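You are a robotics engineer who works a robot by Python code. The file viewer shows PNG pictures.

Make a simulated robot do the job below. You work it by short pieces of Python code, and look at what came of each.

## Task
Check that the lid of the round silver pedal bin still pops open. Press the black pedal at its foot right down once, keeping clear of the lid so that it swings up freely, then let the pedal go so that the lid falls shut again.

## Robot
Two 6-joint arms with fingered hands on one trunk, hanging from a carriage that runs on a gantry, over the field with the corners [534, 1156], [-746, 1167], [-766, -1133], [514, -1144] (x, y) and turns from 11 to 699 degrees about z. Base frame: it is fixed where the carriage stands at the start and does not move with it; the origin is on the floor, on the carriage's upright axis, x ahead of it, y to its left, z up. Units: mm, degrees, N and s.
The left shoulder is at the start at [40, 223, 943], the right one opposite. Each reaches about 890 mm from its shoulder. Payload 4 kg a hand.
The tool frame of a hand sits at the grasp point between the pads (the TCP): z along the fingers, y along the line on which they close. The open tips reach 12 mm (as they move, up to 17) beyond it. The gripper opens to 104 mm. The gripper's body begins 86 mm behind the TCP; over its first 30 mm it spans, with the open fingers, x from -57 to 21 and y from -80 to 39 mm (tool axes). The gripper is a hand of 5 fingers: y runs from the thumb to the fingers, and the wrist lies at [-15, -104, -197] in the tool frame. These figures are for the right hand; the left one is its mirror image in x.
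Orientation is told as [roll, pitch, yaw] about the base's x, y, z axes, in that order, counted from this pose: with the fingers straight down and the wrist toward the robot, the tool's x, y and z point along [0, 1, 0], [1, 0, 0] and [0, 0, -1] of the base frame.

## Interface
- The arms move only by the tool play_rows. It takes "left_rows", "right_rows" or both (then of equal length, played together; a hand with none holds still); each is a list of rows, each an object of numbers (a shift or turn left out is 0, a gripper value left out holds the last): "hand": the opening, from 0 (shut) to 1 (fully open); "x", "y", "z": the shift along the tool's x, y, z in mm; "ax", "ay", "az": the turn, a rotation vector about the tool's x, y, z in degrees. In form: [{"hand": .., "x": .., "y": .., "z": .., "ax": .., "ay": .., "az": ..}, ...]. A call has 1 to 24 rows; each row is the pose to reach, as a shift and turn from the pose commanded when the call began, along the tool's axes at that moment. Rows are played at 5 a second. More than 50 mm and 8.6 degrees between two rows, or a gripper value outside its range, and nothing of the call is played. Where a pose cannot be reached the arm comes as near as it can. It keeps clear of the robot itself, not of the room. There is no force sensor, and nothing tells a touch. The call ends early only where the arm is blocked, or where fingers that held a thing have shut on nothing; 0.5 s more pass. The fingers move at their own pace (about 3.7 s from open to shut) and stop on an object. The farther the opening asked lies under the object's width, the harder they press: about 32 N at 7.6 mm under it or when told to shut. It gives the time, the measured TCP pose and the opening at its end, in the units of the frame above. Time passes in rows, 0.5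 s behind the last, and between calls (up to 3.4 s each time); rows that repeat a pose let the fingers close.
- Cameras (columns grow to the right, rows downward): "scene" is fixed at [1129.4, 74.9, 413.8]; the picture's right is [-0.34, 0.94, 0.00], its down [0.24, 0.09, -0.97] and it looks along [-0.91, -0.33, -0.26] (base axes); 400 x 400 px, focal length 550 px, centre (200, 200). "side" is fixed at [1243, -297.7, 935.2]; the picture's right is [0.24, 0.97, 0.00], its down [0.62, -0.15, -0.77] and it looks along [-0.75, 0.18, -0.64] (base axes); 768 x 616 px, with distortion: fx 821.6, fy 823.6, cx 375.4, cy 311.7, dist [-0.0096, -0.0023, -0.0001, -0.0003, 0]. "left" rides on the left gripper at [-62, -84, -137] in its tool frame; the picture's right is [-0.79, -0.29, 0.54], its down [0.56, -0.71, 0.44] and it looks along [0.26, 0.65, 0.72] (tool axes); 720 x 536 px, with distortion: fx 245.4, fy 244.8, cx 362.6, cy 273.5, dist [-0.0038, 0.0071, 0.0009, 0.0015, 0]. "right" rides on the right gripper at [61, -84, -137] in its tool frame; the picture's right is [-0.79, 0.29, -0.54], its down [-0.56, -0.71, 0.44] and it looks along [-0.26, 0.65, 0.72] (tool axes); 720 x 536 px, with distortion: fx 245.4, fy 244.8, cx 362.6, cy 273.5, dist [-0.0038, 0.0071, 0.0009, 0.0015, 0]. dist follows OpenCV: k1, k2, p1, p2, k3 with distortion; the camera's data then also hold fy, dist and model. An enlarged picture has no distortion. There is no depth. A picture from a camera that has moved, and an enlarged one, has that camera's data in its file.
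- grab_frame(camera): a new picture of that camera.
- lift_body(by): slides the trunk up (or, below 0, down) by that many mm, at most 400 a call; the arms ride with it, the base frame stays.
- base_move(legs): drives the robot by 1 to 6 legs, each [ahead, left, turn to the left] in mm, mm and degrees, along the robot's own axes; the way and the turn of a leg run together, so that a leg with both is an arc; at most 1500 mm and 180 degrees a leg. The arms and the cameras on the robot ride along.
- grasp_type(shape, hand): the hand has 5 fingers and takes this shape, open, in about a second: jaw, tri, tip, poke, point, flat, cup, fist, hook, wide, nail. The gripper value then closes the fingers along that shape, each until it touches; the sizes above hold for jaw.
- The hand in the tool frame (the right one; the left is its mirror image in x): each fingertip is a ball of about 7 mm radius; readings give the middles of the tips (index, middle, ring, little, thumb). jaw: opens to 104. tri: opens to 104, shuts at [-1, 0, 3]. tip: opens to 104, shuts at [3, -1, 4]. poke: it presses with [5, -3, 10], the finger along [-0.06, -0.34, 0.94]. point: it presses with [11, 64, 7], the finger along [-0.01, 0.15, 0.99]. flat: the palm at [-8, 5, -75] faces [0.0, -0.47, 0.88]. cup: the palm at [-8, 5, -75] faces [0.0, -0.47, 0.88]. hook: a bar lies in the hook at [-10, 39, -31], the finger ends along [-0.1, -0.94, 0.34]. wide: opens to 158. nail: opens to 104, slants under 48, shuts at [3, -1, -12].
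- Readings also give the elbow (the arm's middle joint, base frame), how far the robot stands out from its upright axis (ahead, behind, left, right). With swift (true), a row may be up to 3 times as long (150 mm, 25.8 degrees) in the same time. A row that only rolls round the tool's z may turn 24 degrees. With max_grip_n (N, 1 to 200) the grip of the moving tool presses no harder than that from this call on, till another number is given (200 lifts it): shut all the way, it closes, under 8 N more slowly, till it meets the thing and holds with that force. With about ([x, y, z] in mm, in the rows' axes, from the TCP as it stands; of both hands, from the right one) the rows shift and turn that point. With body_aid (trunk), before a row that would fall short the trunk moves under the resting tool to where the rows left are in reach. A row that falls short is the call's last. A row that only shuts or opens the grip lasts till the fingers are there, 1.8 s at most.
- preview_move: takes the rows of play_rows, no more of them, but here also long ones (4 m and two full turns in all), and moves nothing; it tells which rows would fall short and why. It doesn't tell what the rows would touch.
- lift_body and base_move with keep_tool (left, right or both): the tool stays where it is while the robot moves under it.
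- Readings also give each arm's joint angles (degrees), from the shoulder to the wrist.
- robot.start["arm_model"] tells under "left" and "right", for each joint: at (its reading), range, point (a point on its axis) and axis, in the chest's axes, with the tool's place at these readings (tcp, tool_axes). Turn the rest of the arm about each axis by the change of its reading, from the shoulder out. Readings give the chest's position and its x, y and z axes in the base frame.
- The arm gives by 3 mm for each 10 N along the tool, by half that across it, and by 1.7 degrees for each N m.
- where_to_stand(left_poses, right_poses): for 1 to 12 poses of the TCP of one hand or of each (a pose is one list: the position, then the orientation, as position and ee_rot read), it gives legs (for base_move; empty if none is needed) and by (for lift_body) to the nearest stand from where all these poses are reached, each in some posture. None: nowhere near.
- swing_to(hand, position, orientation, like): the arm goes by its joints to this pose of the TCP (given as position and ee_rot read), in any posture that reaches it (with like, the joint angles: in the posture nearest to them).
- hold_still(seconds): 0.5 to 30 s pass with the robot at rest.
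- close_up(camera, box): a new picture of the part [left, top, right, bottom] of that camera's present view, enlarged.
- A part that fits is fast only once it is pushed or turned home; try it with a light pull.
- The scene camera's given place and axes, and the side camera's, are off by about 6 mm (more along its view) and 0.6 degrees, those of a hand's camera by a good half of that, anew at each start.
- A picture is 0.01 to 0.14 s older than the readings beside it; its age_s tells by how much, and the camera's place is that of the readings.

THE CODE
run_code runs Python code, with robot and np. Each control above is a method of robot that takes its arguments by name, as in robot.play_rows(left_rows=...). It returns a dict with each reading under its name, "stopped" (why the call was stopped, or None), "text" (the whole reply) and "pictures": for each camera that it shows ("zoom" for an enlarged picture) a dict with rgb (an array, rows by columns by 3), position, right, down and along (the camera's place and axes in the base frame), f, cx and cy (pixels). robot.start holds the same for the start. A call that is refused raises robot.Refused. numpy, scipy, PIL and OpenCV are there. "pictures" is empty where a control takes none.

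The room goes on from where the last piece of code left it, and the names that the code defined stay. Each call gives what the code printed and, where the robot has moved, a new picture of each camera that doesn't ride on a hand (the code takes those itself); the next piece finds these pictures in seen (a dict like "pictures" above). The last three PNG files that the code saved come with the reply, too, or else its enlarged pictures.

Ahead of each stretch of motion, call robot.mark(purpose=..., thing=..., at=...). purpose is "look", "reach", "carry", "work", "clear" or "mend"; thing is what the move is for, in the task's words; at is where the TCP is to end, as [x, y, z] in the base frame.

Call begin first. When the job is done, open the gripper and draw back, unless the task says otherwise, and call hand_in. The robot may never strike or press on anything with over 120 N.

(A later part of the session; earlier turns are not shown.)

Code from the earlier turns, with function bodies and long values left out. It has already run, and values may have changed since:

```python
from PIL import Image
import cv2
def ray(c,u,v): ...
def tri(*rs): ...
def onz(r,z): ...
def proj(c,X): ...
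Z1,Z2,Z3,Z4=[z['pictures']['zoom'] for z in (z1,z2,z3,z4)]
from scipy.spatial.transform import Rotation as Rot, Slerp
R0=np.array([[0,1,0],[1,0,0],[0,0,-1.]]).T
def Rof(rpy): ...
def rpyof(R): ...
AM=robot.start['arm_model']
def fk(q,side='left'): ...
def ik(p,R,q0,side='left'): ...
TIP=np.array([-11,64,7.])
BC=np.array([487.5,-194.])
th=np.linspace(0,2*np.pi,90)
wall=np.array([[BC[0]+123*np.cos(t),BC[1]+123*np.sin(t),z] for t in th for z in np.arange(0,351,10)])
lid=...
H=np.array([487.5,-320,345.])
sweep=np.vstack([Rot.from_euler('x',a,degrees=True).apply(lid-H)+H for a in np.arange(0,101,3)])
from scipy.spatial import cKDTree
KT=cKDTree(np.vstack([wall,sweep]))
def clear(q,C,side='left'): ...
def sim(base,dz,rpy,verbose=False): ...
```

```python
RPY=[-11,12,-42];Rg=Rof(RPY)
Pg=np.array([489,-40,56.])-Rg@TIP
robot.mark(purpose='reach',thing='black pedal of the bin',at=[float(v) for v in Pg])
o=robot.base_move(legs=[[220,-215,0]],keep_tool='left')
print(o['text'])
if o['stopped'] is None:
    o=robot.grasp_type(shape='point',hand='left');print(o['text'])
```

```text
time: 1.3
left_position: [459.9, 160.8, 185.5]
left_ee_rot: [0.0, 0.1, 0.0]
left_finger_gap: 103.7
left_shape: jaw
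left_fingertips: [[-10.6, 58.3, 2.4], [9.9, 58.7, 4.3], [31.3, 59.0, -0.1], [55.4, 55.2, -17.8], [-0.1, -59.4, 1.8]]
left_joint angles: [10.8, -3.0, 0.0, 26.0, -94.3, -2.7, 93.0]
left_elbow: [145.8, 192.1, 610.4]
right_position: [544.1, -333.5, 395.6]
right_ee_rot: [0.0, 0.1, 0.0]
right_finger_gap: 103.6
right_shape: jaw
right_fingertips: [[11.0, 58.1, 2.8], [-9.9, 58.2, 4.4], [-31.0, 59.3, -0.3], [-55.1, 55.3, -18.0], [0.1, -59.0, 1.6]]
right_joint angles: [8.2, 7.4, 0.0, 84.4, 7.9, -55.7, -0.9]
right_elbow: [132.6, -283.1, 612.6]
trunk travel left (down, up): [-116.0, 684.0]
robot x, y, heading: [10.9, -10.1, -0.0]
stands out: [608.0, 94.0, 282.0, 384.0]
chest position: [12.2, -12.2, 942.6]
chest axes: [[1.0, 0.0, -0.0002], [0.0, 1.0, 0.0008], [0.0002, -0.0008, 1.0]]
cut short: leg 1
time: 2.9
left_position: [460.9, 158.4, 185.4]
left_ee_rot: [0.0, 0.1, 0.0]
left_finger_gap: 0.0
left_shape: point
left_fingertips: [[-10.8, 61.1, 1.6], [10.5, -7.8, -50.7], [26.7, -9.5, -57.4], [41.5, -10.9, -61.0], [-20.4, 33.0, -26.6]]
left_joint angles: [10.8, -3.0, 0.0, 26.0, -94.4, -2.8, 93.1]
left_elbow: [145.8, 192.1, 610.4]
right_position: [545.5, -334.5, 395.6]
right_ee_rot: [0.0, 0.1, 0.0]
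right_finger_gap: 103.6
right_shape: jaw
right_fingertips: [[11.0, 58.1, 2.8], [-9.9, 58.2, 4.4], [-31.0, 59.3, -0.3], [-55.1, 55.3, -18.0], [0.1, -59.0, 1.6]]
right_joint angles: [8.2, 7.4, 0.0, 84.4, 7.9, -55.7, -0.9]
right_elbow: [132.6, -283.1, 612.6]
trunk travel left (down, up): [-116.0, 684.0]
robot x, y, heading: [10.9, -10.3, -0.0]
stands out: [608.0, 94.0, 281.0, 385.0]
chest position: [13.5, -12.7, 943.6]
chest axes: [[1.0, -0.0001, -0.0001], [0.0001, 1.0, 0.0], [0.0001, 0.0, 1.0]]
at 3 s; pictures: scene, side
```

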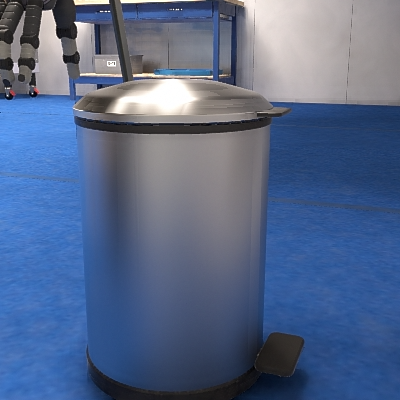

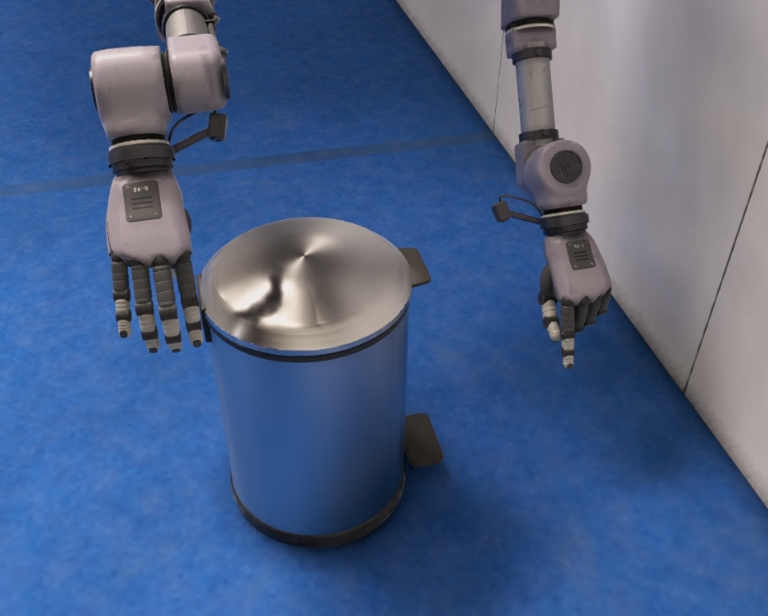

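```python
def rows_from(Pc,Rc,poses):
    out=[]
    for P,R in poses:
        d=Rc.T@(np.array(P)-Pc);a=Rot.from_matrix(Rc.T@R).as_rotvec(degrees=True)
        out.append(dict(x=float(d[0]),y=float(d[1]),z=float(d[2]),ax=float(a[0]),ay=float(a[1]),az=float(a[2])))
    return out
def ease(n):
    t=np.linspace(0,1,n+1)[1:];return 0.5*t+0.5*(3*t*t-2*t**3)
Pc=np.array(o['left_position']);Rc=Rof(o['left_ee_rot']);C=np.array(o['chest position'])
sl=Slerp([0,1],Rot.from_matrix([Rc,Rg]))
print(Pg)
for Pm in ([458,100,185],[455,70,185],[455,70,200]):
    Pm=np.array(Pm,float);q=np.array(o['left_joint angles'])
    poses=[(Pc+s*(Pm-Pc),sl(s).as_matrix()) for s in ease(9)]
    print(Pm)
    for P,R in poses:
        q,e=ik(P-C,R,q);print('  ',q,round(e,1),clear(q,C))
    for s in np.linspace(0,1,9)[1:]:
        C2=C+s*np.array([208,-203,0]);q,e=ik(Pm-C2,Rg,q);print('   base',q,round(e,1),clear(q,C2))
    print(robot.preview_move(left_rows=rows_from(Pc,Rc,poses))['text'])
```

```text
[451.3  10.2  74. ]
[458. 100. 185.]
   [ 11.5  -7.    0.   28.  -49.8  -5.6  44.7] 0.0 {'mot': 175, 'arm': 177, 'cam': 143, 'hand': 193}
   [ 12.1  -8.6   0.   34.2 -14.  -12.7   5.3] 0.0 {'mot': 140, 'arm': 148, 'cam': 144, 'hand': 186}
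   [ 13.3  -8.5   0.   36.2   0.8 -18.1 -12.3] 0.0 {'mot': 138, 'arm': 142, 'cam': 145, 'hand': 178}
   [ 15.4  -8.1   0.   35.6  10.1 -22.8 -24.5] 0.0 {'mot': 137, 'arm': 141, 'cam': 146, 'hand': 166}
   [ 18.5  -7.6   0.   32.5  16.9 -26.6 -34.2] 0.0 {'mot': 136, 'arm': 140, 'cam': 146, 'hand': 152}
   [ 23.2  -7.3   0.   25.8  22.8 -28.7 -43. ] 0.0 {'mot': 133, 'arm': 139, 'cam': 146, 'hand': 138}
   [ 29.8  -7.    0.   14.9  29.4 -28.2 -52.5] 2.7 {'mot': 132, 'arm': 140, 'cam': 146, 'hand': 126}
   [ 30.3  -7.2   0.   15.   29.5 -31.2 -55.4] 8.1 {'mot': 130, 'arm': 138, 'cam': 146, 'hand': 117}
   [ 30.6  -7.4   0.   15.1  29.4 -33.2 -57.2] 12.1 {'mot': 128, 'arm': 136, 'cam': 146, 'hand': 110}
   base [ 33.   -4.7   0.    8.4  36.9 -32.8 -65.1] 0.0 {'mot': 131, 'arm': 140, 'cam': 143, 'hand': 110}
   base [ 35.   -1.7   0.    2.   45.4 -32.8 -74.5] 8.2 {'mot': 137, 'arm': 147, 'cam': 144, 'hand': 110}
   base [ 33.7   1.3   0.    2.   50.2 -35.8 -79.9] 18.0 {'mot': 145, 'arm': 155, 'cam': 147, 'hand': 111}
   base [ 32.1   4.4   0.    2.   55.  -38.8 -85.2] 26.1 {'mot': 155, 'arm': 164, 'cam': 152, 'hand': 112}
   base [ 30.3   7.6   0.    2.   59.8 -41.8 -90.5] 32.4 {'mot': 165, 'arm': 173, 'cam': 157, 'hand': 114}
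   base [ 28.4  10.8   0.    2.   64.5 -44.6 -95.6] 37.0 {'mot': 176, 'arm': 179, 'cam': 162, 'hand': 116}
   base [  26.2   13.9    0.     2.    69.   -47.2 -100.5] 39.7 {'mot': 188, 'arm': 183, 'cam': 167, 'hand': 118}
   base [  23.9   16.9    0.     2.    73.3  -49.6 -105.2] 40.7 {'mot': 197, 'arm': 184, 'cam': 170, 'hand': 119}
left hand would fall short: row 2, 3, 4, 5, 6, 7, 8, 9 (row 2: the arm can't take that pose from this posture; short by 7.0 mm and 6.0 degrees; the last pose is in reach with the trunk moved by -100.0 mm; with body_aid the robot looks for a place from which the rows are in reach)
left fingertips at the last pose, as now bent (base frame): [[497.0, 51.0, 174.0], [474.0, 113.0, 234.0], [483.0, 128.0, 238.0], [494.0, 140.0, 240.0], [478.0, 64.0, 209.0]]
[455.  70. 185.]
   [ 11.5  -6.9   0.   27.5 -53.5  -5.2  48.4] 0.0 {'mot': 180, 'arm': 179, 'cam': 141, 'hand': 191}
   [ 12.1  -9.1   0.   33.6 -16.5 -12.2   7.6] 0.0 {'mot': 136, 'arm': 145, 'cam': 140, 'hand': 182}
   [ 13.4  -9.3   0.   35.5  -1.8 -17.4 -10.1] 0.0 {'mot': 130, 'arm': 135, 'cam': 138, 'hand': 169}
   [ 15.5  -9.3   0.   34.8   7.3 -21.8 -22.2] 0.0 {'mot': 125, 'arm': 129, 'cam': 135, 'hand': 153}
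   [ 18.6  -9.3   0.   31.5  13.8 -25.3 -31.7] 0.0 {'mot': 120, 'arm': 124, 'cam': 132, 'hand': 135}
   [ 23.4  -9.2   0.   24.5  19.7 -27.  -40.3] 0.0 {'mot': 113, 'arm': 119, 'cam': 128, 'hand': 117}
   [ 29.6  -9.3   0.   14.3  25.8 -26.4 -49.1] 3.2 {'mot': 108, 'arm': 115, 'cam': 125, 'hand': 102}
   [ 30.   -9.7   0.   14.4  26.  -29.3 -52. ] 8.7 {'mot': 103, 'arm': 110, 'cam': 123, 'hand': 89}
   [ 30.4 -10.1   0.   14.5  25.9 -31.1 -53.9] 12.9 {'mot': 99, 'arm': 107, 'cam': 121, 'hand': 81}
   base [ 33.2  -7.5   0.    7.1  34.  -30.3 -62.1] 0.0 {'mot': 100, 'arm': 109, 'cam': 117, 'hand': 80}
   base [ 34.7  -4.6   0.    2.   42.2 -30.8 -70.9] 9.9 {'mot': 105, 'arm': 115, 'cam': 116, 'hand': 80}
   base [ 33.4  -1.6   0.    2.   47.4 -33.8 -76.7] 20.7 {'mot': 112, 'arm': 122, 'cam': 119, 'hand': 80}
   base [ 31.9   1.6   0.    2.   52.7 -36.9 -82.4] 29.8 {'mot': 122, 'arm': 132, 'cam': 123, 'hand': 81}
   base [ 30.2   4.8   0.    2.   57.8 -40.  -88.1] 37.2 {'mot': 133, 'arm': 142, 'cam': 129, 'hand': 83}
   base [ 28.2   8.1   0.    2.   62.9 -43.1 -93.6] 42.7 {'mot': 146, 'arm': 152, 'cam': 135, 'hand': 85}
   base [ 26.1  11.3   0.    2.   67.8 -45.9 -99. ] 46.4 {'mot': 159, 'arm': 158, 'cam': 141, 'hand': 87}
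   base [  23.7   14.5    0.     2.    72.5  -48.6 -104. ] 48.2 {'mot': 170, 'arm': 161, 'cam': 146, 'hand': 89}
left hand would fall short: row 1, 2, 3, 4, 7, 8, 9 (row 1: the arm can't take that pose from this posture; short by 3.0 mm and 2.0 degrees; the last pose is in reach with the trunk moved by -100.0 mm; with body_aid the robot looks for a place from which the rows are in reach)
left fingertips at the last pose, as now bent (base frame): [[494.0, 21.0, 174.0], [471.0, 83.0, 235.0], [480.0, 98.0, 238.0], [491.0, 110.0, 240.0], [475.0, 34.0, 209.0]]
[455.  70. 200.]
   [ 11.1  -7.5   0.   29.2 -46.4  -6.6  40.9] 0.0 {'mot': 168, 'arm': 172, 'cam': 141, 'hand': 191}
   [ 11.4  -9.2   0.   35.6 -15.2 -13.5   6.1] 0.0 {'mot': 136, 'arm': 144, 'cam': 139, 'hand': 180}
   [ 12.2  -9.4   0.   38.4  -1.8 -19.1 -10.3] 0.0 {'mot': 131, 'arm': 136, 'cam': 137, 'hand': 168}
   [ 13.7  -9.5   0.   39.    6.3 -24.3 -21.5] 0.0 {'mot': 126, 'arm': 130, 'cam': 135, 'hand': 153}
   [ 15.9  -9.6   0.   37.7  11.8 -28.7 -30. ] 0.0 {'mot': 121, 'arm': 125, 'cam': 131, 'hand': 135}
   [ 18.8  -9.7   0.   34.6  15.8 -32.3 -36.9] 0.0 {'mot': 114, 'arm': 120, 'cam': 128, 'hand': 117}
   [ 22.5  -9.8   0.   29.5  19.1 -34.5 -42.8] 0.0 {'mot': 108, 'arm': 115, 'cam': 124, 'hand': 101}
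   [ 27.8  -9.9   0.   20.8  22.8 -34.2 -48.6] 0.0 {'mot': 103, 'arm': 111, 'cam': 120, 'hand': 89}
   [ 31.5 -10.1   0.   14.4  25.3 -33.6 -52.8] 2.6 {'mot': 100, 'arm': 108, 'cam': 118, 'hand': 80}
   base [ 36.8  -7.2   0.    2.   36.2 -30.4 -64. ] 7.8 {'mot': 104, 'arm': 113, 'cam': 116, 'hand': 80}
   base [ 35.7  -4.3   0.    2.   41.3 -33.5 -69.6] 20.3 {'mot': 109, 'arm': 118, 'cam': 116, 'hand': 80}
   base [ 34.4  -1.2   0.    2.   46.5 -36.7 -75.3] 31.1 {'mot': 117, 'arm': 127, 'cam': 119, 'hand': 81}
   base [ 32.9   2.    0.    2.   51.8 -39.9 -81.1] 40.3 {'mot': 128, 'arm': 137, 'cam': 125, 'hand': 82}
   base [ 31.1   5.3   0.    2.   57.  -43.1 -86.8] 47.6 {'mot': 140, 'arm': 149, 'cam': 132, 'hand': 85}
   base [ 29.1   8.7   0.    2.   62.1 -46.1 -92.5] 53.0 {'mot': 154, 'arm': 159, 'cam': 139, 'hand': 87}
   base [ 26.9  12.    0.    2.   67.1 -49.  -97.9] 56.6 {'mot': 167, 'arm': 166, 'cam': 146, 'hand': 89}
   base [  24.5   15.2    0.     2.    71.9  -51.7 -103. ] 58.4 {'mot': 179, 'arm': 169, 'cam': 151, 'hand': 92}
left hand would fall short: row 1, 2, 3, 4, 9 (row 1: the arm can't take that pose from this posture; short by 4.0 mm and 2.0 degrees; the last pose is in reach with the trunk moved by -100.0 mm; with body_aid the robot looks for a place from which the rows are in reach)
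left fingertips at the last pose, as now bent (base frame): [[494.0, 21.0, 189.0], [471.0, 83.0, 250.0], [480.0, 98.0, 253.0], [491.0, 110.0, 255.0], [475.0, 34.0, 224.0]]
at 3 s; pictures: scene, side
```

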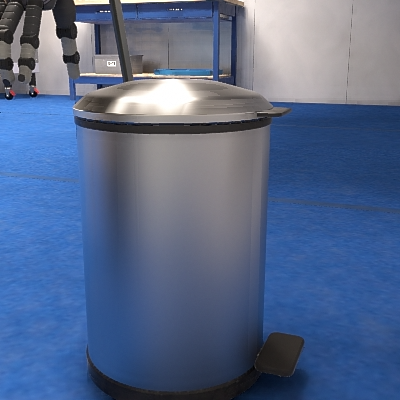

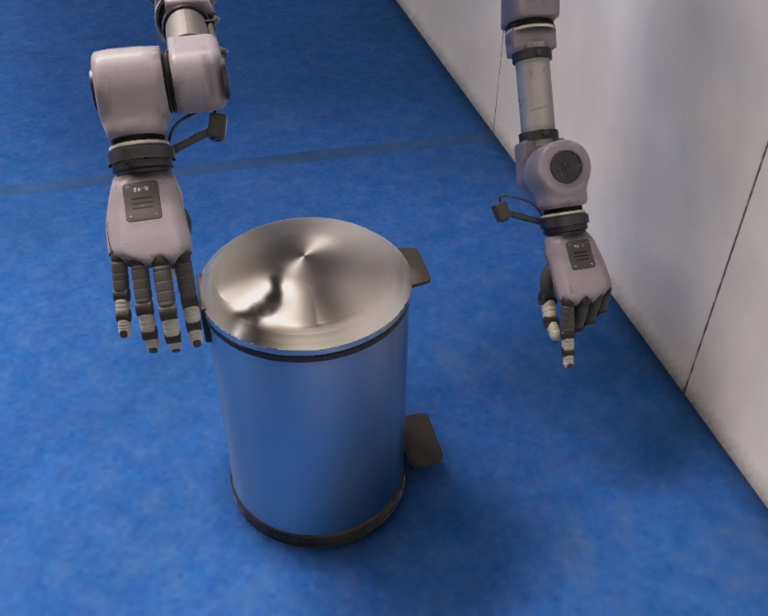

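```python
def plan(Pm,Rm,dq=13):
    sl=Slerp([0,1],Rot.from_matrix([Rc,Rm]));q=np.array(o['left_joint angles']);q,_=ik(Pc-C,Rc,q)
    ss=np.linspace(0,1,201);Q=[q]
    for s in ss[1:]:
        q,e=ik(Pc+s*(Pm-Pc)-C,sl(s).as_matrix(),q);Q.append(q)
    Q=np.array(Q);ang=np.linalg.norm(Rot.from_matrix(Rc.T@Rm).as_rotvec(degrees=True))
    w=np.r_[0,np.cumsum(np.hypot(np.abs(np.diff(Q,axis=0)).max(1)/dq,ang/200/7.5))]
    n=int(np.ceil(w[-1]));sr=np.interp(np.linspace(0,w[-1],n+1)[1:],w,ss)
    return [(Pc+s*(Pm-Pc),sl(s).as_matrix()) for s in sr],Q,sr
for Pm in ([430,100,185],[420,100,180]):
    Pm=np.array(Pm,float);poses,Q,sr=plan(Pm,Rg);q=Q[-1]
    print(Pm,len(poses),sr*100,Q[0],q)
    for s in np.linspace(0,1,9)[1:]:
        C2=C+s*np.array([208,-203,0]);q,e=ik(Pm-C2,Rg,q);print('   base',q,round(e,1),clear(q,C2))
    print(robot.preview_move(left_rows=rows_from(Pc,Rc,poses))['text'])
```

```text
[430. 100. 185.] 15 [  2.7   4.2   5.2   6.3   7.7   9.9  13.5  19.   26.7  36.6  48.3  61.1  74.6  88.3 100. ] [ 10.8  -2.5   0.   25.7 -99.9  -2.2  98.9] [ 25.3  -7.5   0.   22.8  27.4 -37.2 -55.3]
   base [ 14.8  -5.6   0.   40.6  25.8 -44.8 -53.3] 0.0 {'mot': 128, 'arm': 136, 'cam': 155, 'hand': 109}
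   base [  8.5  -3.3   0.   49.9  27.4 -48.4 -53.8] 0.0 {'mot': 129, 'arm': 136, 'cam': 155, 'hand': 109}
   base [  3.4  -0.8   0.   56.6  30.  -50.6 -54.7] 0.0 {'mot': 129, 'arm': 136, 'cam': 155, 'hand': 109}
   base [ -1.1   2.1   0.   61.7  33.1 -51.9 -55.9] 0.0 {'mot': 129, 'arm': 136, 'cam': 155, 'hand': 109}
   base [ -5.1   5.1   0.   65.6  36.7 -52.4 -57.2] 0.0 {'mot': 130, 'arm': 137, 'cam': 155, 'hand': 109}
   base [ -8.9   8.3   0.   68.4  40.8 -52.3 -58.7] 0.0 {'mot': 130, 'arm': 137, 'cam': 155, 'hand': 109}
   base [-12.3  11.7   0.   70.4  45.3 -51.6 -60.5] 0.0 {'mot': 130, 'arm': 138, 'cam': 155, 'hand': 109}
   base [-15.5  15.1   0.   71.4  50.2 -50.6 -62.8] 0.0 {'mot': 130, 'arm': 139, 'cam': 155, 'hand': 109}
every row is in reach
left fingertips at the last pose, as now bent (base frame): [[469.0, 51.0, 174.0], [446.0, 113.0, 234.0], [455.0, 128.0, 238.0], [466.0, 140.0, 240.0], [450.0, 64.0, 208.0]]
[420. 100. 180.] 15 [  2.7   4.3   5.3   6.4   7.8   9.9  13.4  18.8  26.3  36.   47.5  60.1  73.5  87.2 100. ] [ 10.8  -2.5   0.   25.7 -99.9  -2.2  98.9] [ 22.9  -7.5   0.   25.5  26.9 -37.7 -55.1]
   base [ 13.4  -5.6   0.   41.4  26.  -44.4 -53.7] 0.0 {'mot': 130, 'arm': 137, 'cam': 160, 'hand': 110}
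   base [  7.3  -3.3   0.   50.3  27.7 -47.7 -54.4] 0.0 {'mot': 130, 'arm': 137, 'cam': 160, 'hand': 110}
   base [  2.3  -0.7   0.   56.7  30.4 -49.8 -55.4] 0.0 {'mot': 130, 'arm': 137, 'cam': 160, 'hand': 110}
   base [ -2.1   2.1   0.   61.6  33.6 -51.  -56.6] 0.0 {'mot': 130, 'arm': 137, 'cam': 160, 'hand': 110}
   base [ -6.1   5.1   0.   65.4  37.3 -51.4 -58. ] 0.0 {'mot': 130, 'arm': 138, 'cam': 160, 'hand': 110}
   base [ -9.7   8.3   0.   68.1  41.4 -51.3 -59.6] 0.0 {'mot': 131, 'arm': 138, 'cam': 160, 'hand': 110}
   base [-13.1  11.7   0.   69.8  46.  -50.6 -61.6] 0.0 {'mot': 131, 'arm': 139, 'cam': 160, 'hand': 110}
   base [-16.1  15.1   0.   70.7  51.  -49.6 -64. ] 0.0 {'mot': 131, 'arm': 139, 'cam': 160, 'hand': 110}
every row is in reach
left fingertips at the last pose, as now bent (base frame): [[459.0, 51.0, 169.0], [436.0, 113.0, 229.0], [445.0, 128.0, 233.0], [456.0, 140.0, 235.0], [440.0, 64.0, 203.0]]
at 3 s; pictures: scene, side
```

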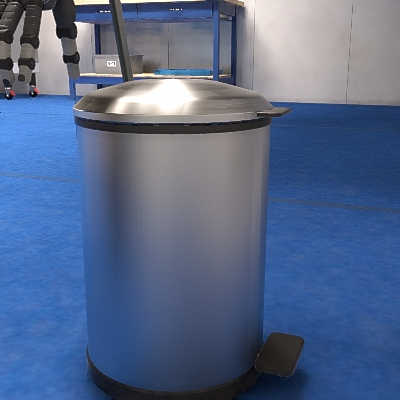

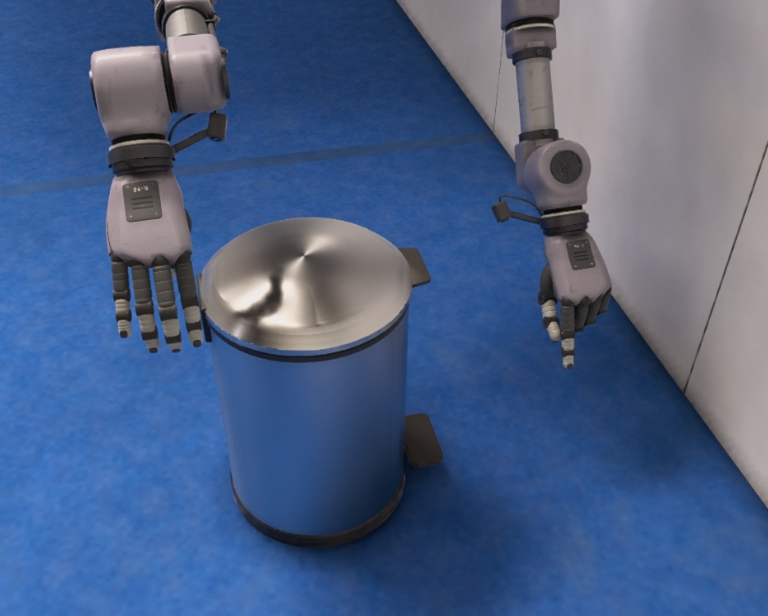

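```python
Pm=np.array([422,85,186.]);poses,Q,sr=plan(Pm,Rg);print(Q[-1],clear(Q[-1],C))
rows=rows_from(Pc,Rc,poses)
pv=robot.preview_move(left_rows=rows);print(pv['text'])
if 'every row is in reach' in pv['text']:
    robot.mark(purpose='reach',thing='black pedal of the bin',at=[float(v) for v in Pg])
    o=robot.play_rows(left_rows=rows);print(o['text'])
    if o['stopped'] is None and np.linalg.norm(np.array(o['left_position'])-Pm)<8:
        bx,by,_=o['robot x, y, heading']
        o=robot.base_move(legs=[[220-bx,-215-by,0]],keep_tool='left');print(o['text'])
```

```text
[ 21.3  -9.1   0.   29.3  23.3 -39.  -51.8] {'mot': 115, 'arm': 122, 'cam': 146, 'hand': 94}
every row is in reach
left fingertips at the last pose, as now bent (base frame): [[461.0, 36.0, 175.0], [438.0, 98.0, 235.0], [447.0, 113.0, 239.0], [458.0, 125.0, 241.0], [442.0, 49.0, 209.0]]
time: 6.2
left_position: [422.5, 85.5, 188.8]
left_ee_rot: [-10.7, 11.9, -42.1]
left_finger_gap: 0.0
left_shape: point
left_fingertips: [[-11.1, 58.6, 3.2], [10.1, -6.4, -57.1], [26.1, -10.3, -63.5], [41.2, -10.7, -66.6], [-18.4, 30.9, -27.2]]
left_joint angles: [20.1, -9.1, 0.0, 31.9, 22.5, -40.2, -51.3]
left_elbow: [197.9, 155.3, 635.3]
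right_position: [545.6, -335.5, 396.8]
right_ee_rot: [0.0, 0.1, 0.0]
right_finger_gap: 103.6
right_shape: jaw
right_fingertips: [[11.0, 58.1, 2.8], [-9.9, 58.2, 4.4], [-31.0, 59.3, -0.3], [-55.1, 55.3, -18.0], [0.1, -59.0, 1.6]]
right_joint angles: [8.2, 7.4, 0.0, 84.4, 7.9, -55.7, -0.9]
right_elbow: [132.6, -283.1, 612.6]
left joints allow a turn about the tool's z of: [0.0, -10.0]
trunk travel left (down, up): [-116.0, 684.0]
robot x, y, heading: [11.0, -10.3, -0.0]
stands out: [609.0, 94.0, 287.0, 385.0]
chest position: [14.1, -12.5, 942.7]
chest axes: [[1.0, 0.0, 0.0003], [0.0, 1.0, 0.0], [-0.0003, 0.0, 1.0]]
time: 12.6
left_position: [424.4, 83.5, 186.3]
left_ee_rot: [-10.7, 11.9, -42.1]
left_finger_gap: 0.0
left_shape: point
left_fingertips: [[-11.1, 58.6, 3.2], [10.1, -6.4, -57.1], [26.1, -10.3, -63.5], [41.2, -10.7, -66.6], [-18.4, 30.9, -27.2]]
left_joint angles: [-17.6, 13.9, 0.0, 74.3, 48.1, -50.3, -61.4]
left_elbow: [191.6, 86.1, 615.0]
right_position: [756.1, -544.1, 396.2]
right_ee_rot: [0.0, 0.1, 0.0]
right_finger_gap: 103.6
right_shape: jaw
right_fingertips: [[11.0, 58.1, 2.8], [-9.9, 58.2, 4.4], [-31.0, 59.3, -0.3], [-55.1, 55.3, -18.0], [0.1, -59.0, 1.6]]
right_joint angles: [8.2, 7.4, 0.0, 84.4, 7.9, -55.7, -0.9]
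right_elbow: [341.7, -488.0, 611.8]
trunk travel left (down, up): [-116.0, 684.0]
robot x, y, heading: [223.4, -223.7, -0.0]
stands out: [609.0, 102.0, 439.0, 386.0]
chest position: [225.8, -220.8, 942.5]
chest axes: [[1.0, -0.0001, 0.0003], [0.0001, 1.0, -0.0003], [-0.0003, 0.0003, 1.0]]
at 13 s; pictures: scene, side
```

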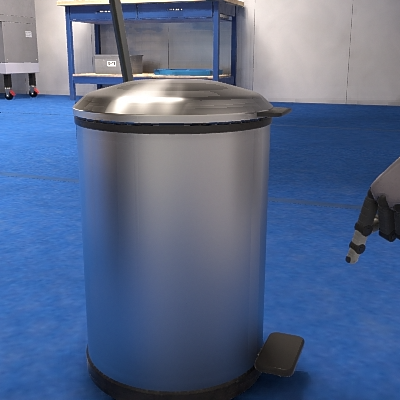

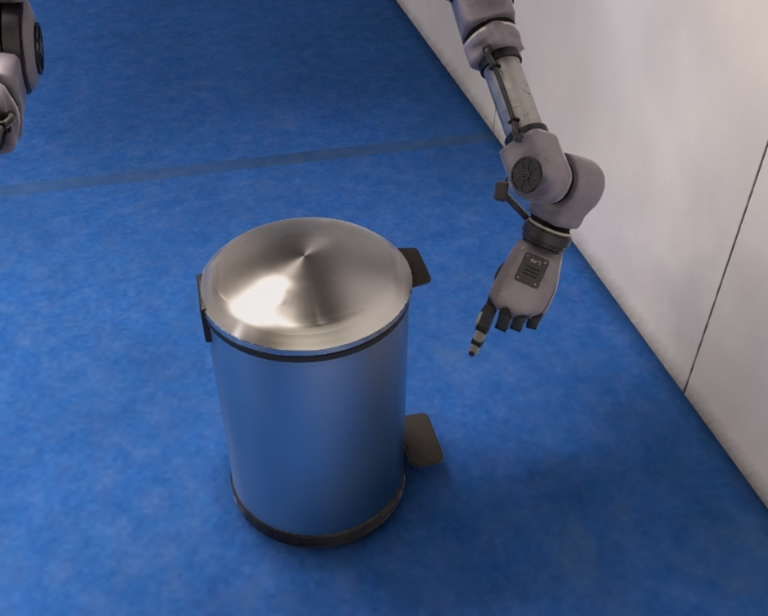

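```python
def tipc(o): return np.array(o['left_position'])+Rof(o['left_ee_rot'])@np.array(o['left_fingertips'][0])
a=robot.close_up(camera='scene',box=[310,180,400,270])['pictures']['zoom']
b=robot.close_up(camera='side',box=[445,270,570,370])['pictures']['zoom']
c=robot.grab_frame(camera='left')['pictures']['left']
ped=np.array([[534.3,-22.7,38],[442.7,-22,38],[443.4,-70.5,38],[534.9,-71,38],[489,-40,38]])
print(tipc(o))
for n,p in (('a',a),('b',b),('c',c)):
    im=np.ascontiguousarray(p['rgb']).copy()
    for u,v in proj(p,np.vstack([tipc(o),ped])): cv2.circle(im,(int(round(u)),int(round(v))),3,(255,0,0),1)
    Image.fromarray(im).save(n+'.png')
```

```text
[459.1  36.7 173.2]
at 13 s; pictures: a.png, b.png, c.png
```

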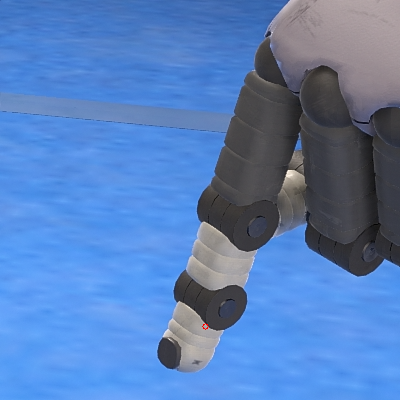

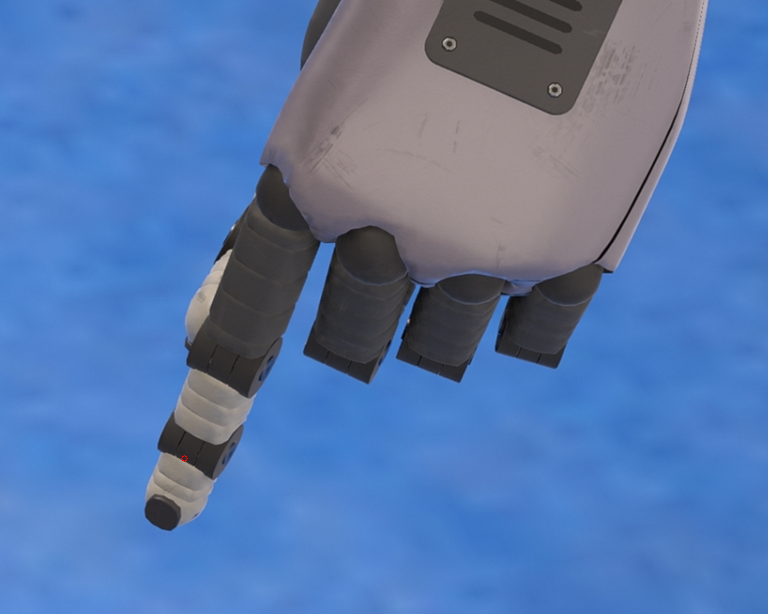

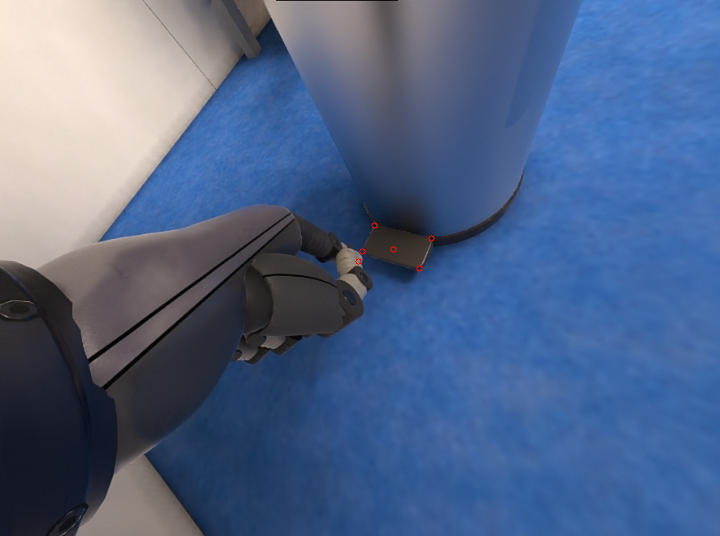

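```python
print('tip seen',tri(ray(a,189,348),ray(b,176,497)))
FT=np.array(o['left_fingertips'][0])
Pg=np.array([487,-38,63.])-Rg@FT
robot.mark(purpose='reach',thing='black pedal of the bin',at=[float(v) for v in Pg])
o=robot.lift_body(by=-100);print(o['text'])
Pc=np.array(o['left_position']);Rc=Rof(o['left_ee_rot'])
rows=rows_from(Pc,Rc,[(Pc+s*(Pg-Pc),Rc) for s in ease(5)])
pv=robot.preview_move(left_rows=rows+rows_from(Pc,Rc,[(Pg-[0,0,d],Rc) for d in (15,30,45,55,62)]));print(pv['text'])
if o['stopped'] is None and 'every row is in reach' in pv['text']:
    o=robot.play_rows(left_rows=rows);print(o['text']);print(tipc(o))
def look():
    a=robot.close_up(camera='scene',box=[230,310,320,400])['pictures']['zoom']
    b=robot.close_up(camera='side',box=[370,390,470,490])['pictures']['zoom']
    c=robot.close_up(camera='left',box=[280,140,520,340])['pictures']['zoom']
    for n,p in (('a',a),('b',b),('c',c)): Image.fromarray(p['rgb']).save(n+'.png')
    return a,b,c
a,b,c=look()
```

```text
tip seen (array([466. ,  33. , 168.4]), [0.3, 0.3])
time: 14.3
left_position: [423.2, 83.6, 87.5]
left_ee_rot: [-10.7, 12.0, -42.1]
left_finger_gap: 0.0
left_shape: point
left_fingertips: [[-11.1, 58.6, 3.2], [10.1, -6.4, -57.1], [26.1, -10.3, -63.5], [41.2, -10.7, -66.6], [-18.4, 30.9, -27.2]]
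left_joint angles: [-17.6, 13.9, 0.0, 74.3, 48.2, -50.3, -61.4]
left_elbow: [192.2, 85.1, 517.7]
right_position: [754.7, -542.5, 296.2]
right_ee_rot: [0.0, 0.1, 0.0]
right_finger_gap: 103.6
right_shape: jaw
right_fingertips: [[11.0, 58.1, 2.8], [-9.9, 58.2, 4.4], [-31.0, 59.3, -0.3], [-55.1, 55.3, -18.0], [0.1, -59.0, 1.6]]
right_joint angles: [8.1, 7.5, 0.0, 84.5, 7.9, -55.7, -0.9]
right_elbow: [341.8, -485.9, 513.6]
trunk travel left (down, up): [-16.0, 784.0]
robot x, y, heading: [223.3, -223.7, -0.0]
stands out: [607.0, 103.0, 440.0, 385.0]
chest position: [224.6, -220.2, 843.9]
chest axes: [[1.0, -0.0001, -0.0002], [0.0001, 1.0, 0.0001], [0.0002, -0.0001, 1.0]]
every row is in reach
left fingertips at the last pose, as now bent (base frame): [[488.0, -38.0, 1.0], [470.0, 20.0, 68.0], [480.0, 34.0, 72.0], [490.0, 47.0, 73.0], [472.0, -26.0, 37.0]]
time: 15.9
left_position: [452.1, 8.7, 77.4]
left_ee_rot: [-10.7, 12.0, -42.1]
left_finger_gap: 0.0
left_shape: point
left_fingertips: [[-11.1, 58.6, 3.2], [10.1, -6.4, -57.1], [26.1, -10.3, -63.5], [41.2, -10.7, -66.6], [-18.4, 30.9, -27.2]]
left_joint angles: [-13.3, 4.0, 0.0, 71.4, 36.3, -49.7, -58.1]
left_elbow: [214.2, 25.5, 500.7]
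right_position: [755.0, -542.2, 295.9]
right_ee_rot: [0.0, 0.1, 0.0]
right_finger_gap: 103.6
right_shape: jaw
right_fingertips: [[11.0, 58.1, 2.8], [-9.9, 58.2, 4.4], [-31.0, 59.3, -0.3], [-55.1, 55.3, -18.0], [0.1, -59.0, 1.6]]
right_joint angles: [8.1, 7.4, 0.0, 84.4, 7.9, -55.6, -0.9]
right_elbow: [341.8, -485.9, 513.6]
left joints allow a turn about the tool's z of: [60.0, -90.0]
trunk travel left (down, up): [-16.0, 784.0]
robot x, y, heading: [223.3, -223.7, -0.0]
stands out: [608.0, 94.0, 364.0, 385.0]
chest position: [224.7, -220.1, 843.9]
chest axes: [[1.0, -0.0001, -0.0001], [0.0001, 1.0, 0.0001], [0.0001, -0.0001, 1.0]]
[486.8 -38.1  64.2]
at 16 s; pictures: scene, side, a.png, b.png, c.png
```

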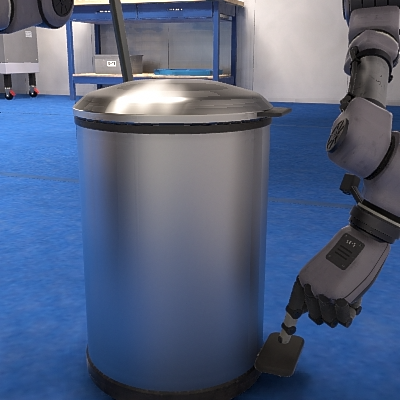

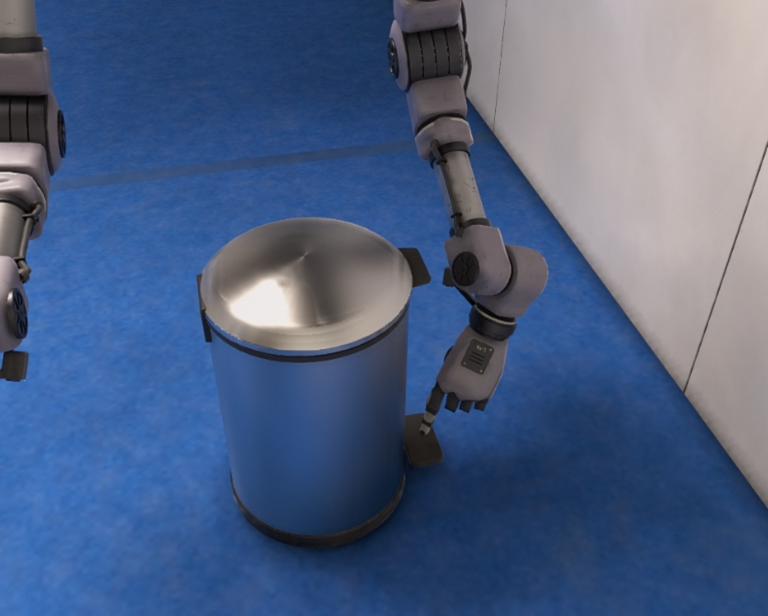

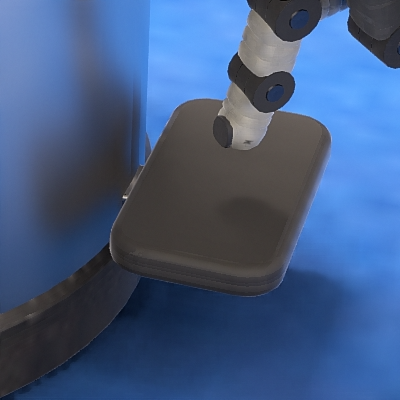

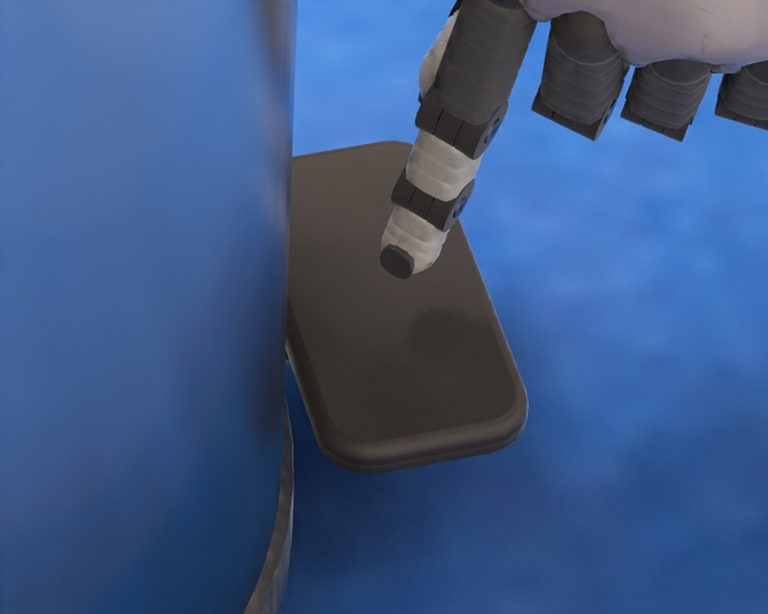

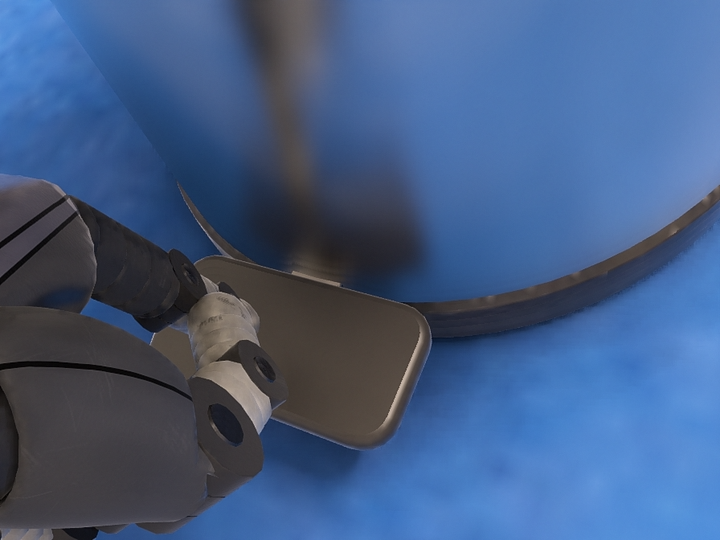

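```python
print('tip seen',tri(ray(a,243,127),ray(b,411,245)), tipc(o))
print('outer -x',tri(ray(Z3,381,435),ray(c,378,448)),'inner -x',tri(ray(Z3,587,324),ray(c,440,310)))
print('outer -x',tri(ray(Z1,338,119),ray(Z2,426,135),ray(Z3,381,435),ray(c,378,448)))
print('fixed only',tri(ray(Z1,338,119),ray(Z2,426,135)),tri(ray(Z1,277,276),ray(Z2,535,418)),tri(ray(Z1,104,248),ray(Z2,333,457)))
```

```text
tip seen (array([494.4, -41.6,  58.8]), [0.4, 0.4]) [486.8 -38.1  64.2]
outer -x (array([440.6, -19.1,  46. ]), [0.0, 0.0]) inner -x (array([442.4, -71.5,  36.8]), [1.5, 1.5])
outer -x (array([442.7, -21.7,  37.8]), [0.7, 1.0, 0.8, 1.0])
fixed only (array([443.9, -21.9,  38.6]), [0.7, 0.7]) (array([533.9, -23. ,  37.8]), [0.2, 0.2]) (array([533.8, -71.2,  36.7]), [0.6, 0.6])
at 16 s; pictures: none, as the robot has not moved
```

```python
Ph=np.array(o['left_position']);Rc=Rof(o['left_ee_rot'])
D=np.array([-3,0,-36.]);Pcmd=Ph+D
robot.mark(purpose='work',thing='black pedal of the bin',at=[float(v) for v in Pcmd])
o=robot.play_rows(left_rows=rows_from(Ph,Rc,[(Ph+[max(-3,-d/4),0,-d],Rc) for d in (7,14,20,26,31,36)]))
print(o['text']);print('cmd',Pcmd,'tip',tipc(o))
a,b,c=look()
```

```text
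time: 17.5
left_position: [449.3, 9.7, 42.8]
left_ee_rot: [-10.9, 10.6, -42.3]
left_finger_gap: 96.4
left_shape: point
left_fingertips: [[-11.4, 63.3, -4.2], [10.1, -6.4, -57.1], [26.1, -10.3, -63.5], [41.2, -10.7, -66.6], [-18.4, 30.9, -27.2]]
left_joint angles: [-8.3, 4.5, 0.0, 58.5, 43.7, -43.9, -67.1]
left_elbow: [243.3, 28.7, 498.5]
right_position: [755.9, -542.6, 294.7]
right_ee_rot: [0.0, 0.1, 0.0]
right_finger_gap: 103.6
right_shape: jaw
right_fingertips: [[11.0, 58.1, 2.8], [-9.9, 58.2, 4.4], [-31.0, 59.3, -0.3], [-55.1, 55.3, -18.0], [0.1, -59.0, 1.6]]
right_joint angles: [8.1, 7.4, 0.0, 84.4, 7.9, -55.6, -0.9]
right_elbow: [341.8, -485.9, 513.6]
left joints allow a turn about the tool's z of: [30.0, -30.0]
trunk travel left (down, up): [-16.0, 784.0]
robot x, y, heading: [223.4, -223.7, -0.0]
stands out: [607.0, 94.0, 371.0, 384.0]
chest position: [224.4, -219.7, 843.7]
chest axes: [[1.0, -0.0001, -0.0003], [0.0001, 1.0, 0.0005], [0.0003, -0.0005, 1.0]]
cmd [449.1   8.7  41.4] tip [489.2 -40.6  37.3]
at 17 s; pictures: scene, side, a.png, b.png, c.png
```

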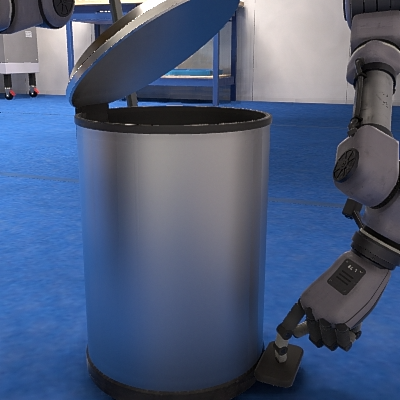

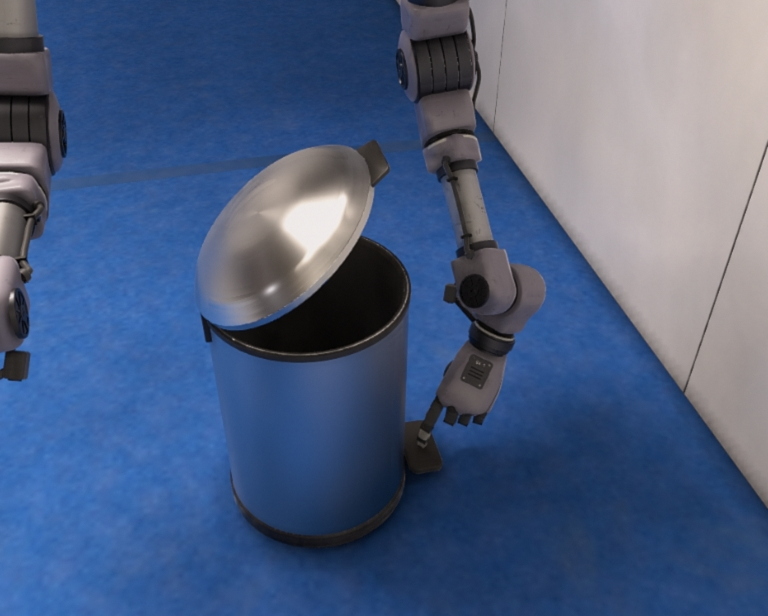

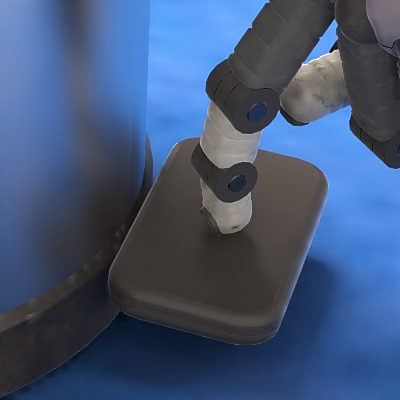

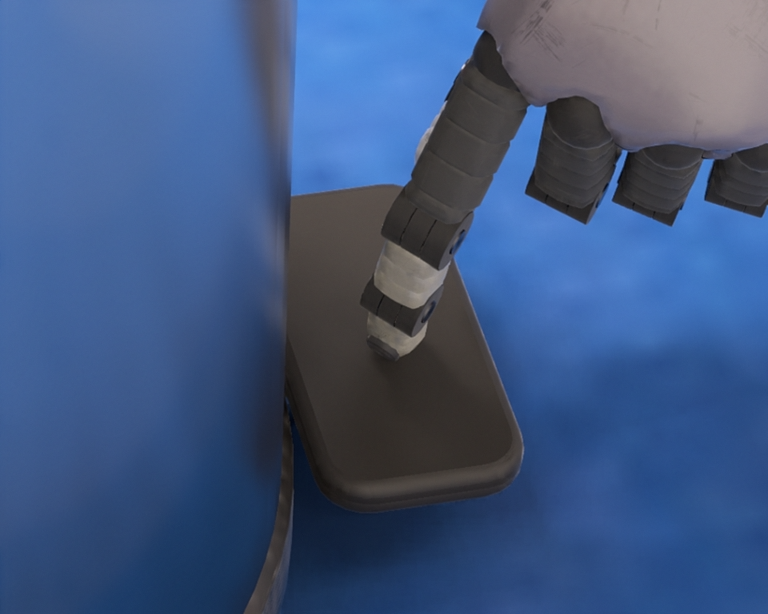

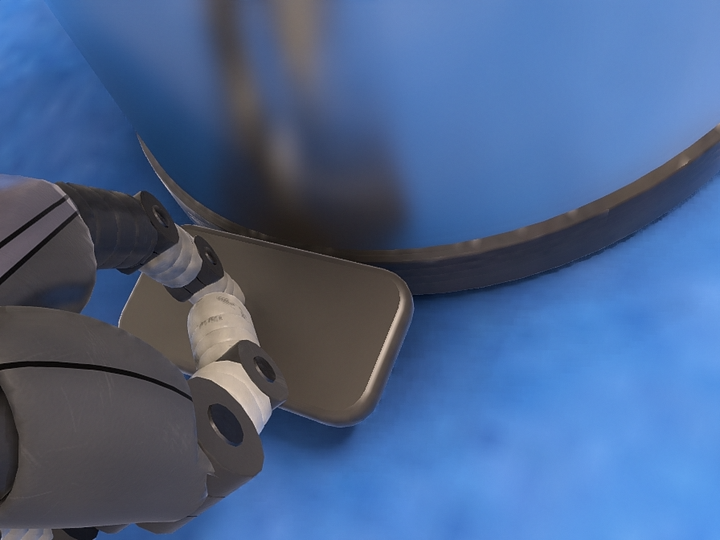

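```python
print('outer +x',tri(ray(a,273,324),ray(b,530,462)),'inner +x',tri(ray(a,102,288),ray(b,329,494)))
def lidang(p,u,v):
    T=np.array([522.6,-52,348.9]);A=np.arange(-5,110,.25)
    e=[np.linalg.norm(proj(p,Rot.from_euler('x',t,degrees=True).apply(T-H)+H)[0]-[u,v]) for t in A]
    return A[np.argmin(e)],min(e)
print('lid',lidang(seen['side'],390,169))
Pcmd=Pcmd+[0,0,-16]
robot.mark(purpose='work',thing='black pedal of the bin',at=[float(v) for v in Pcmd])
o=robot.play_rows(left_rows=rows_from(np.zeros(3),Rc,[(np.array([0,0,-d]),Rc) for d in (6,12,16)]))
print(o['text']);print('cmd',Pcmd,'tip',tipc(o))
a,b,c=look()
```

```text
outer +x (array([534.3, -23.4,  22.9]), [0.3, 0.3]) inner +x (array([533.5, -71.7,  23.6]), [0.4, 0.4])
lid (np.float64(35.5), np.float64(0.7853428229794444))
time: 18.6
left_position: [450.4, 10.2, 29.8]
left_ee_rot: [-11.2, 9.6, -42.5]
left_finger_gap: 96.4
left_shape: point
left_fingertips: [[-11.6, 64.0, -1.4], [10.1, -6.4, -57.1], [26.1, -10.3, -63.5], [41.2, -10.7, -66.6], [-18.4, 30.9, -27.2]]
left_joint angles: [-5.1, 4.9, 0.0, 51.7, 48.6, -41.7, -72.9]
left_elbow: [262.6, 32.8, 499.0]
right_position: [753.7, -540.5, 294.1]
right_ee_rot: [0.1, 0.2, 0.0]
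right_finger_gap: 103.6
right_shape: jaw
right_fingertips: [[11.0, 58.1, 2.8], [-9.9, 58.2, 4.4], [-31.0, 59.3, -0.3], [-55.1, 55.3, -18.0], [0.1, -59.0, 1.6]]
right_joint angles: [8.1, 7.4, 0.0, 84.4, 7.9, -55.5, -0.9]
right_elbow: [341.8, -485.9, 513.6]
left joints allow a turn about the tool's z of: [20.0, -30.0]
trunk travel left (down, up): [-16.0, 784.0]
robot x, y, heading: [223.3, -223.6, -0.0]
stands out: [606.0, 94.0, 376.0, 383.0]
chest position: [221.7, -217.3, 843.9]
chest axes: [[1.0, 0.0, -0.0011], [0.0, 1.0, 0.0012], [0.0011, -0.0012, 1.0]]
cmd [449.1   8.7  25.4] tip [489.9 -41.   22.7]
at 19 s; pictures: scene, side, a.png, b.png, c.png
```

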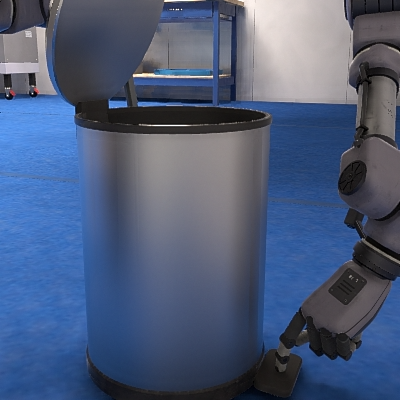

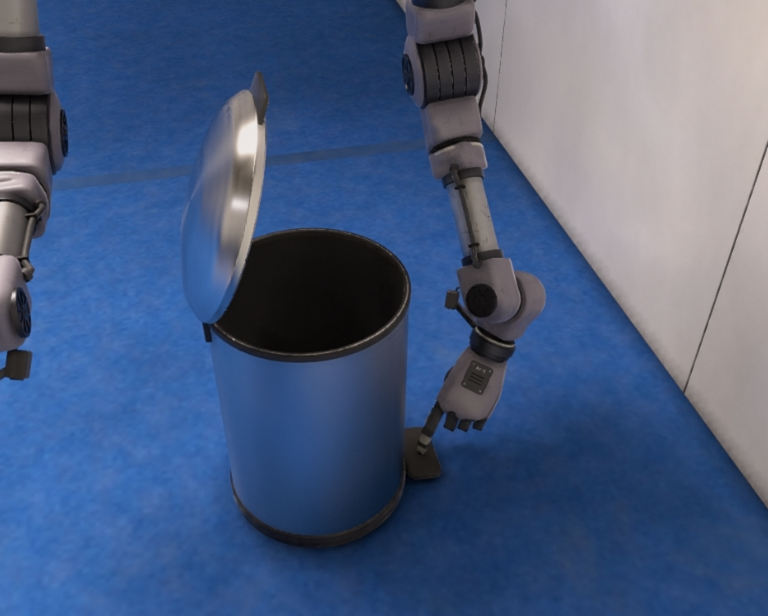

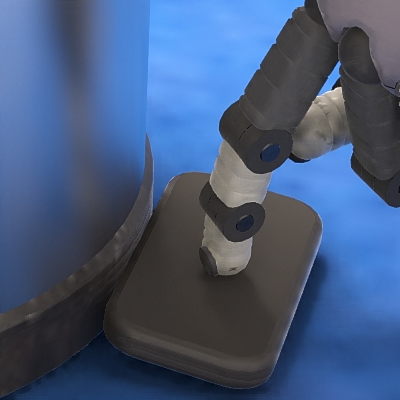

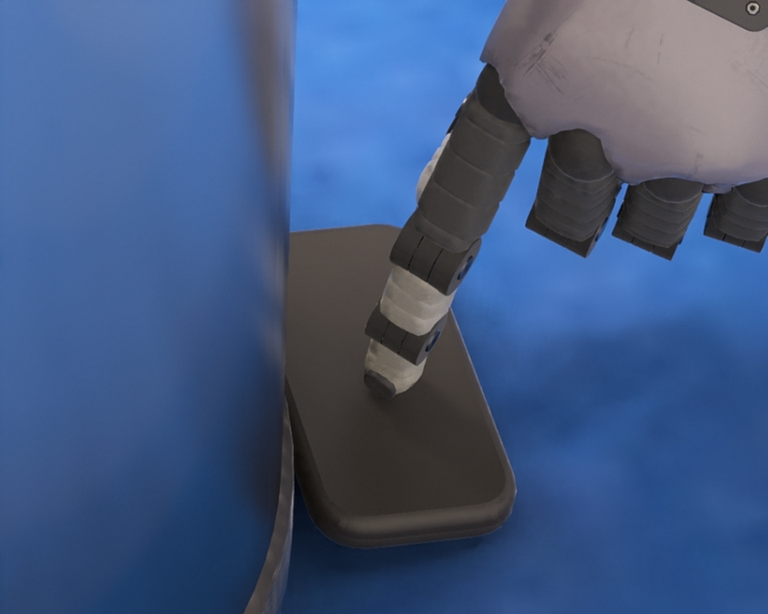

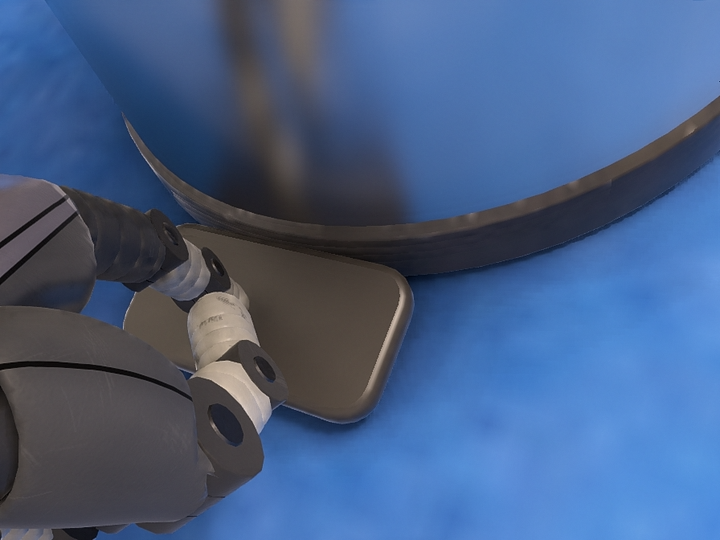

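```python
print('outer +x top',tri(ray(a,266,369),ray(b,521,503)),'inner +x',tri(ray(a,98,324),ray(b,324,529)))
print('lid',lidang(seen['side'],267,94))
s2=robot.close_up(camera='side',box=[160,50,460,350])['pictures']['zoom']
e=robot.close_up(camera='scene',box=[245,345,311,400])['pictures']['zoom']
Image.fromarray(s2['rgb']).save('s2.png');Image.fromarray(e['rgb']).resize((800,800),Image.LANCZOS).save('e.png')
def onx(r,x): p,d=r;return p+d*(x-p[0])/d[0]
print('underside outer, rest / now',onx(ray(Z1,250,295),532),onx(ray(a,240,388),532))
```

```text
outer +x top (array([534.1, -24.8,   8.3]), [0.3, 0.3]) inner +x (array([533.8, -72.5,  12. ]), [0.3, 0.3])
lid (np.float64(68.5), np.float64(4.14531971981657))
underside outer, rest / now [532.  -30.3  29.3] [532.  -31.9  -0.6]
at 19 s; pictures: s2.png, e.png
```

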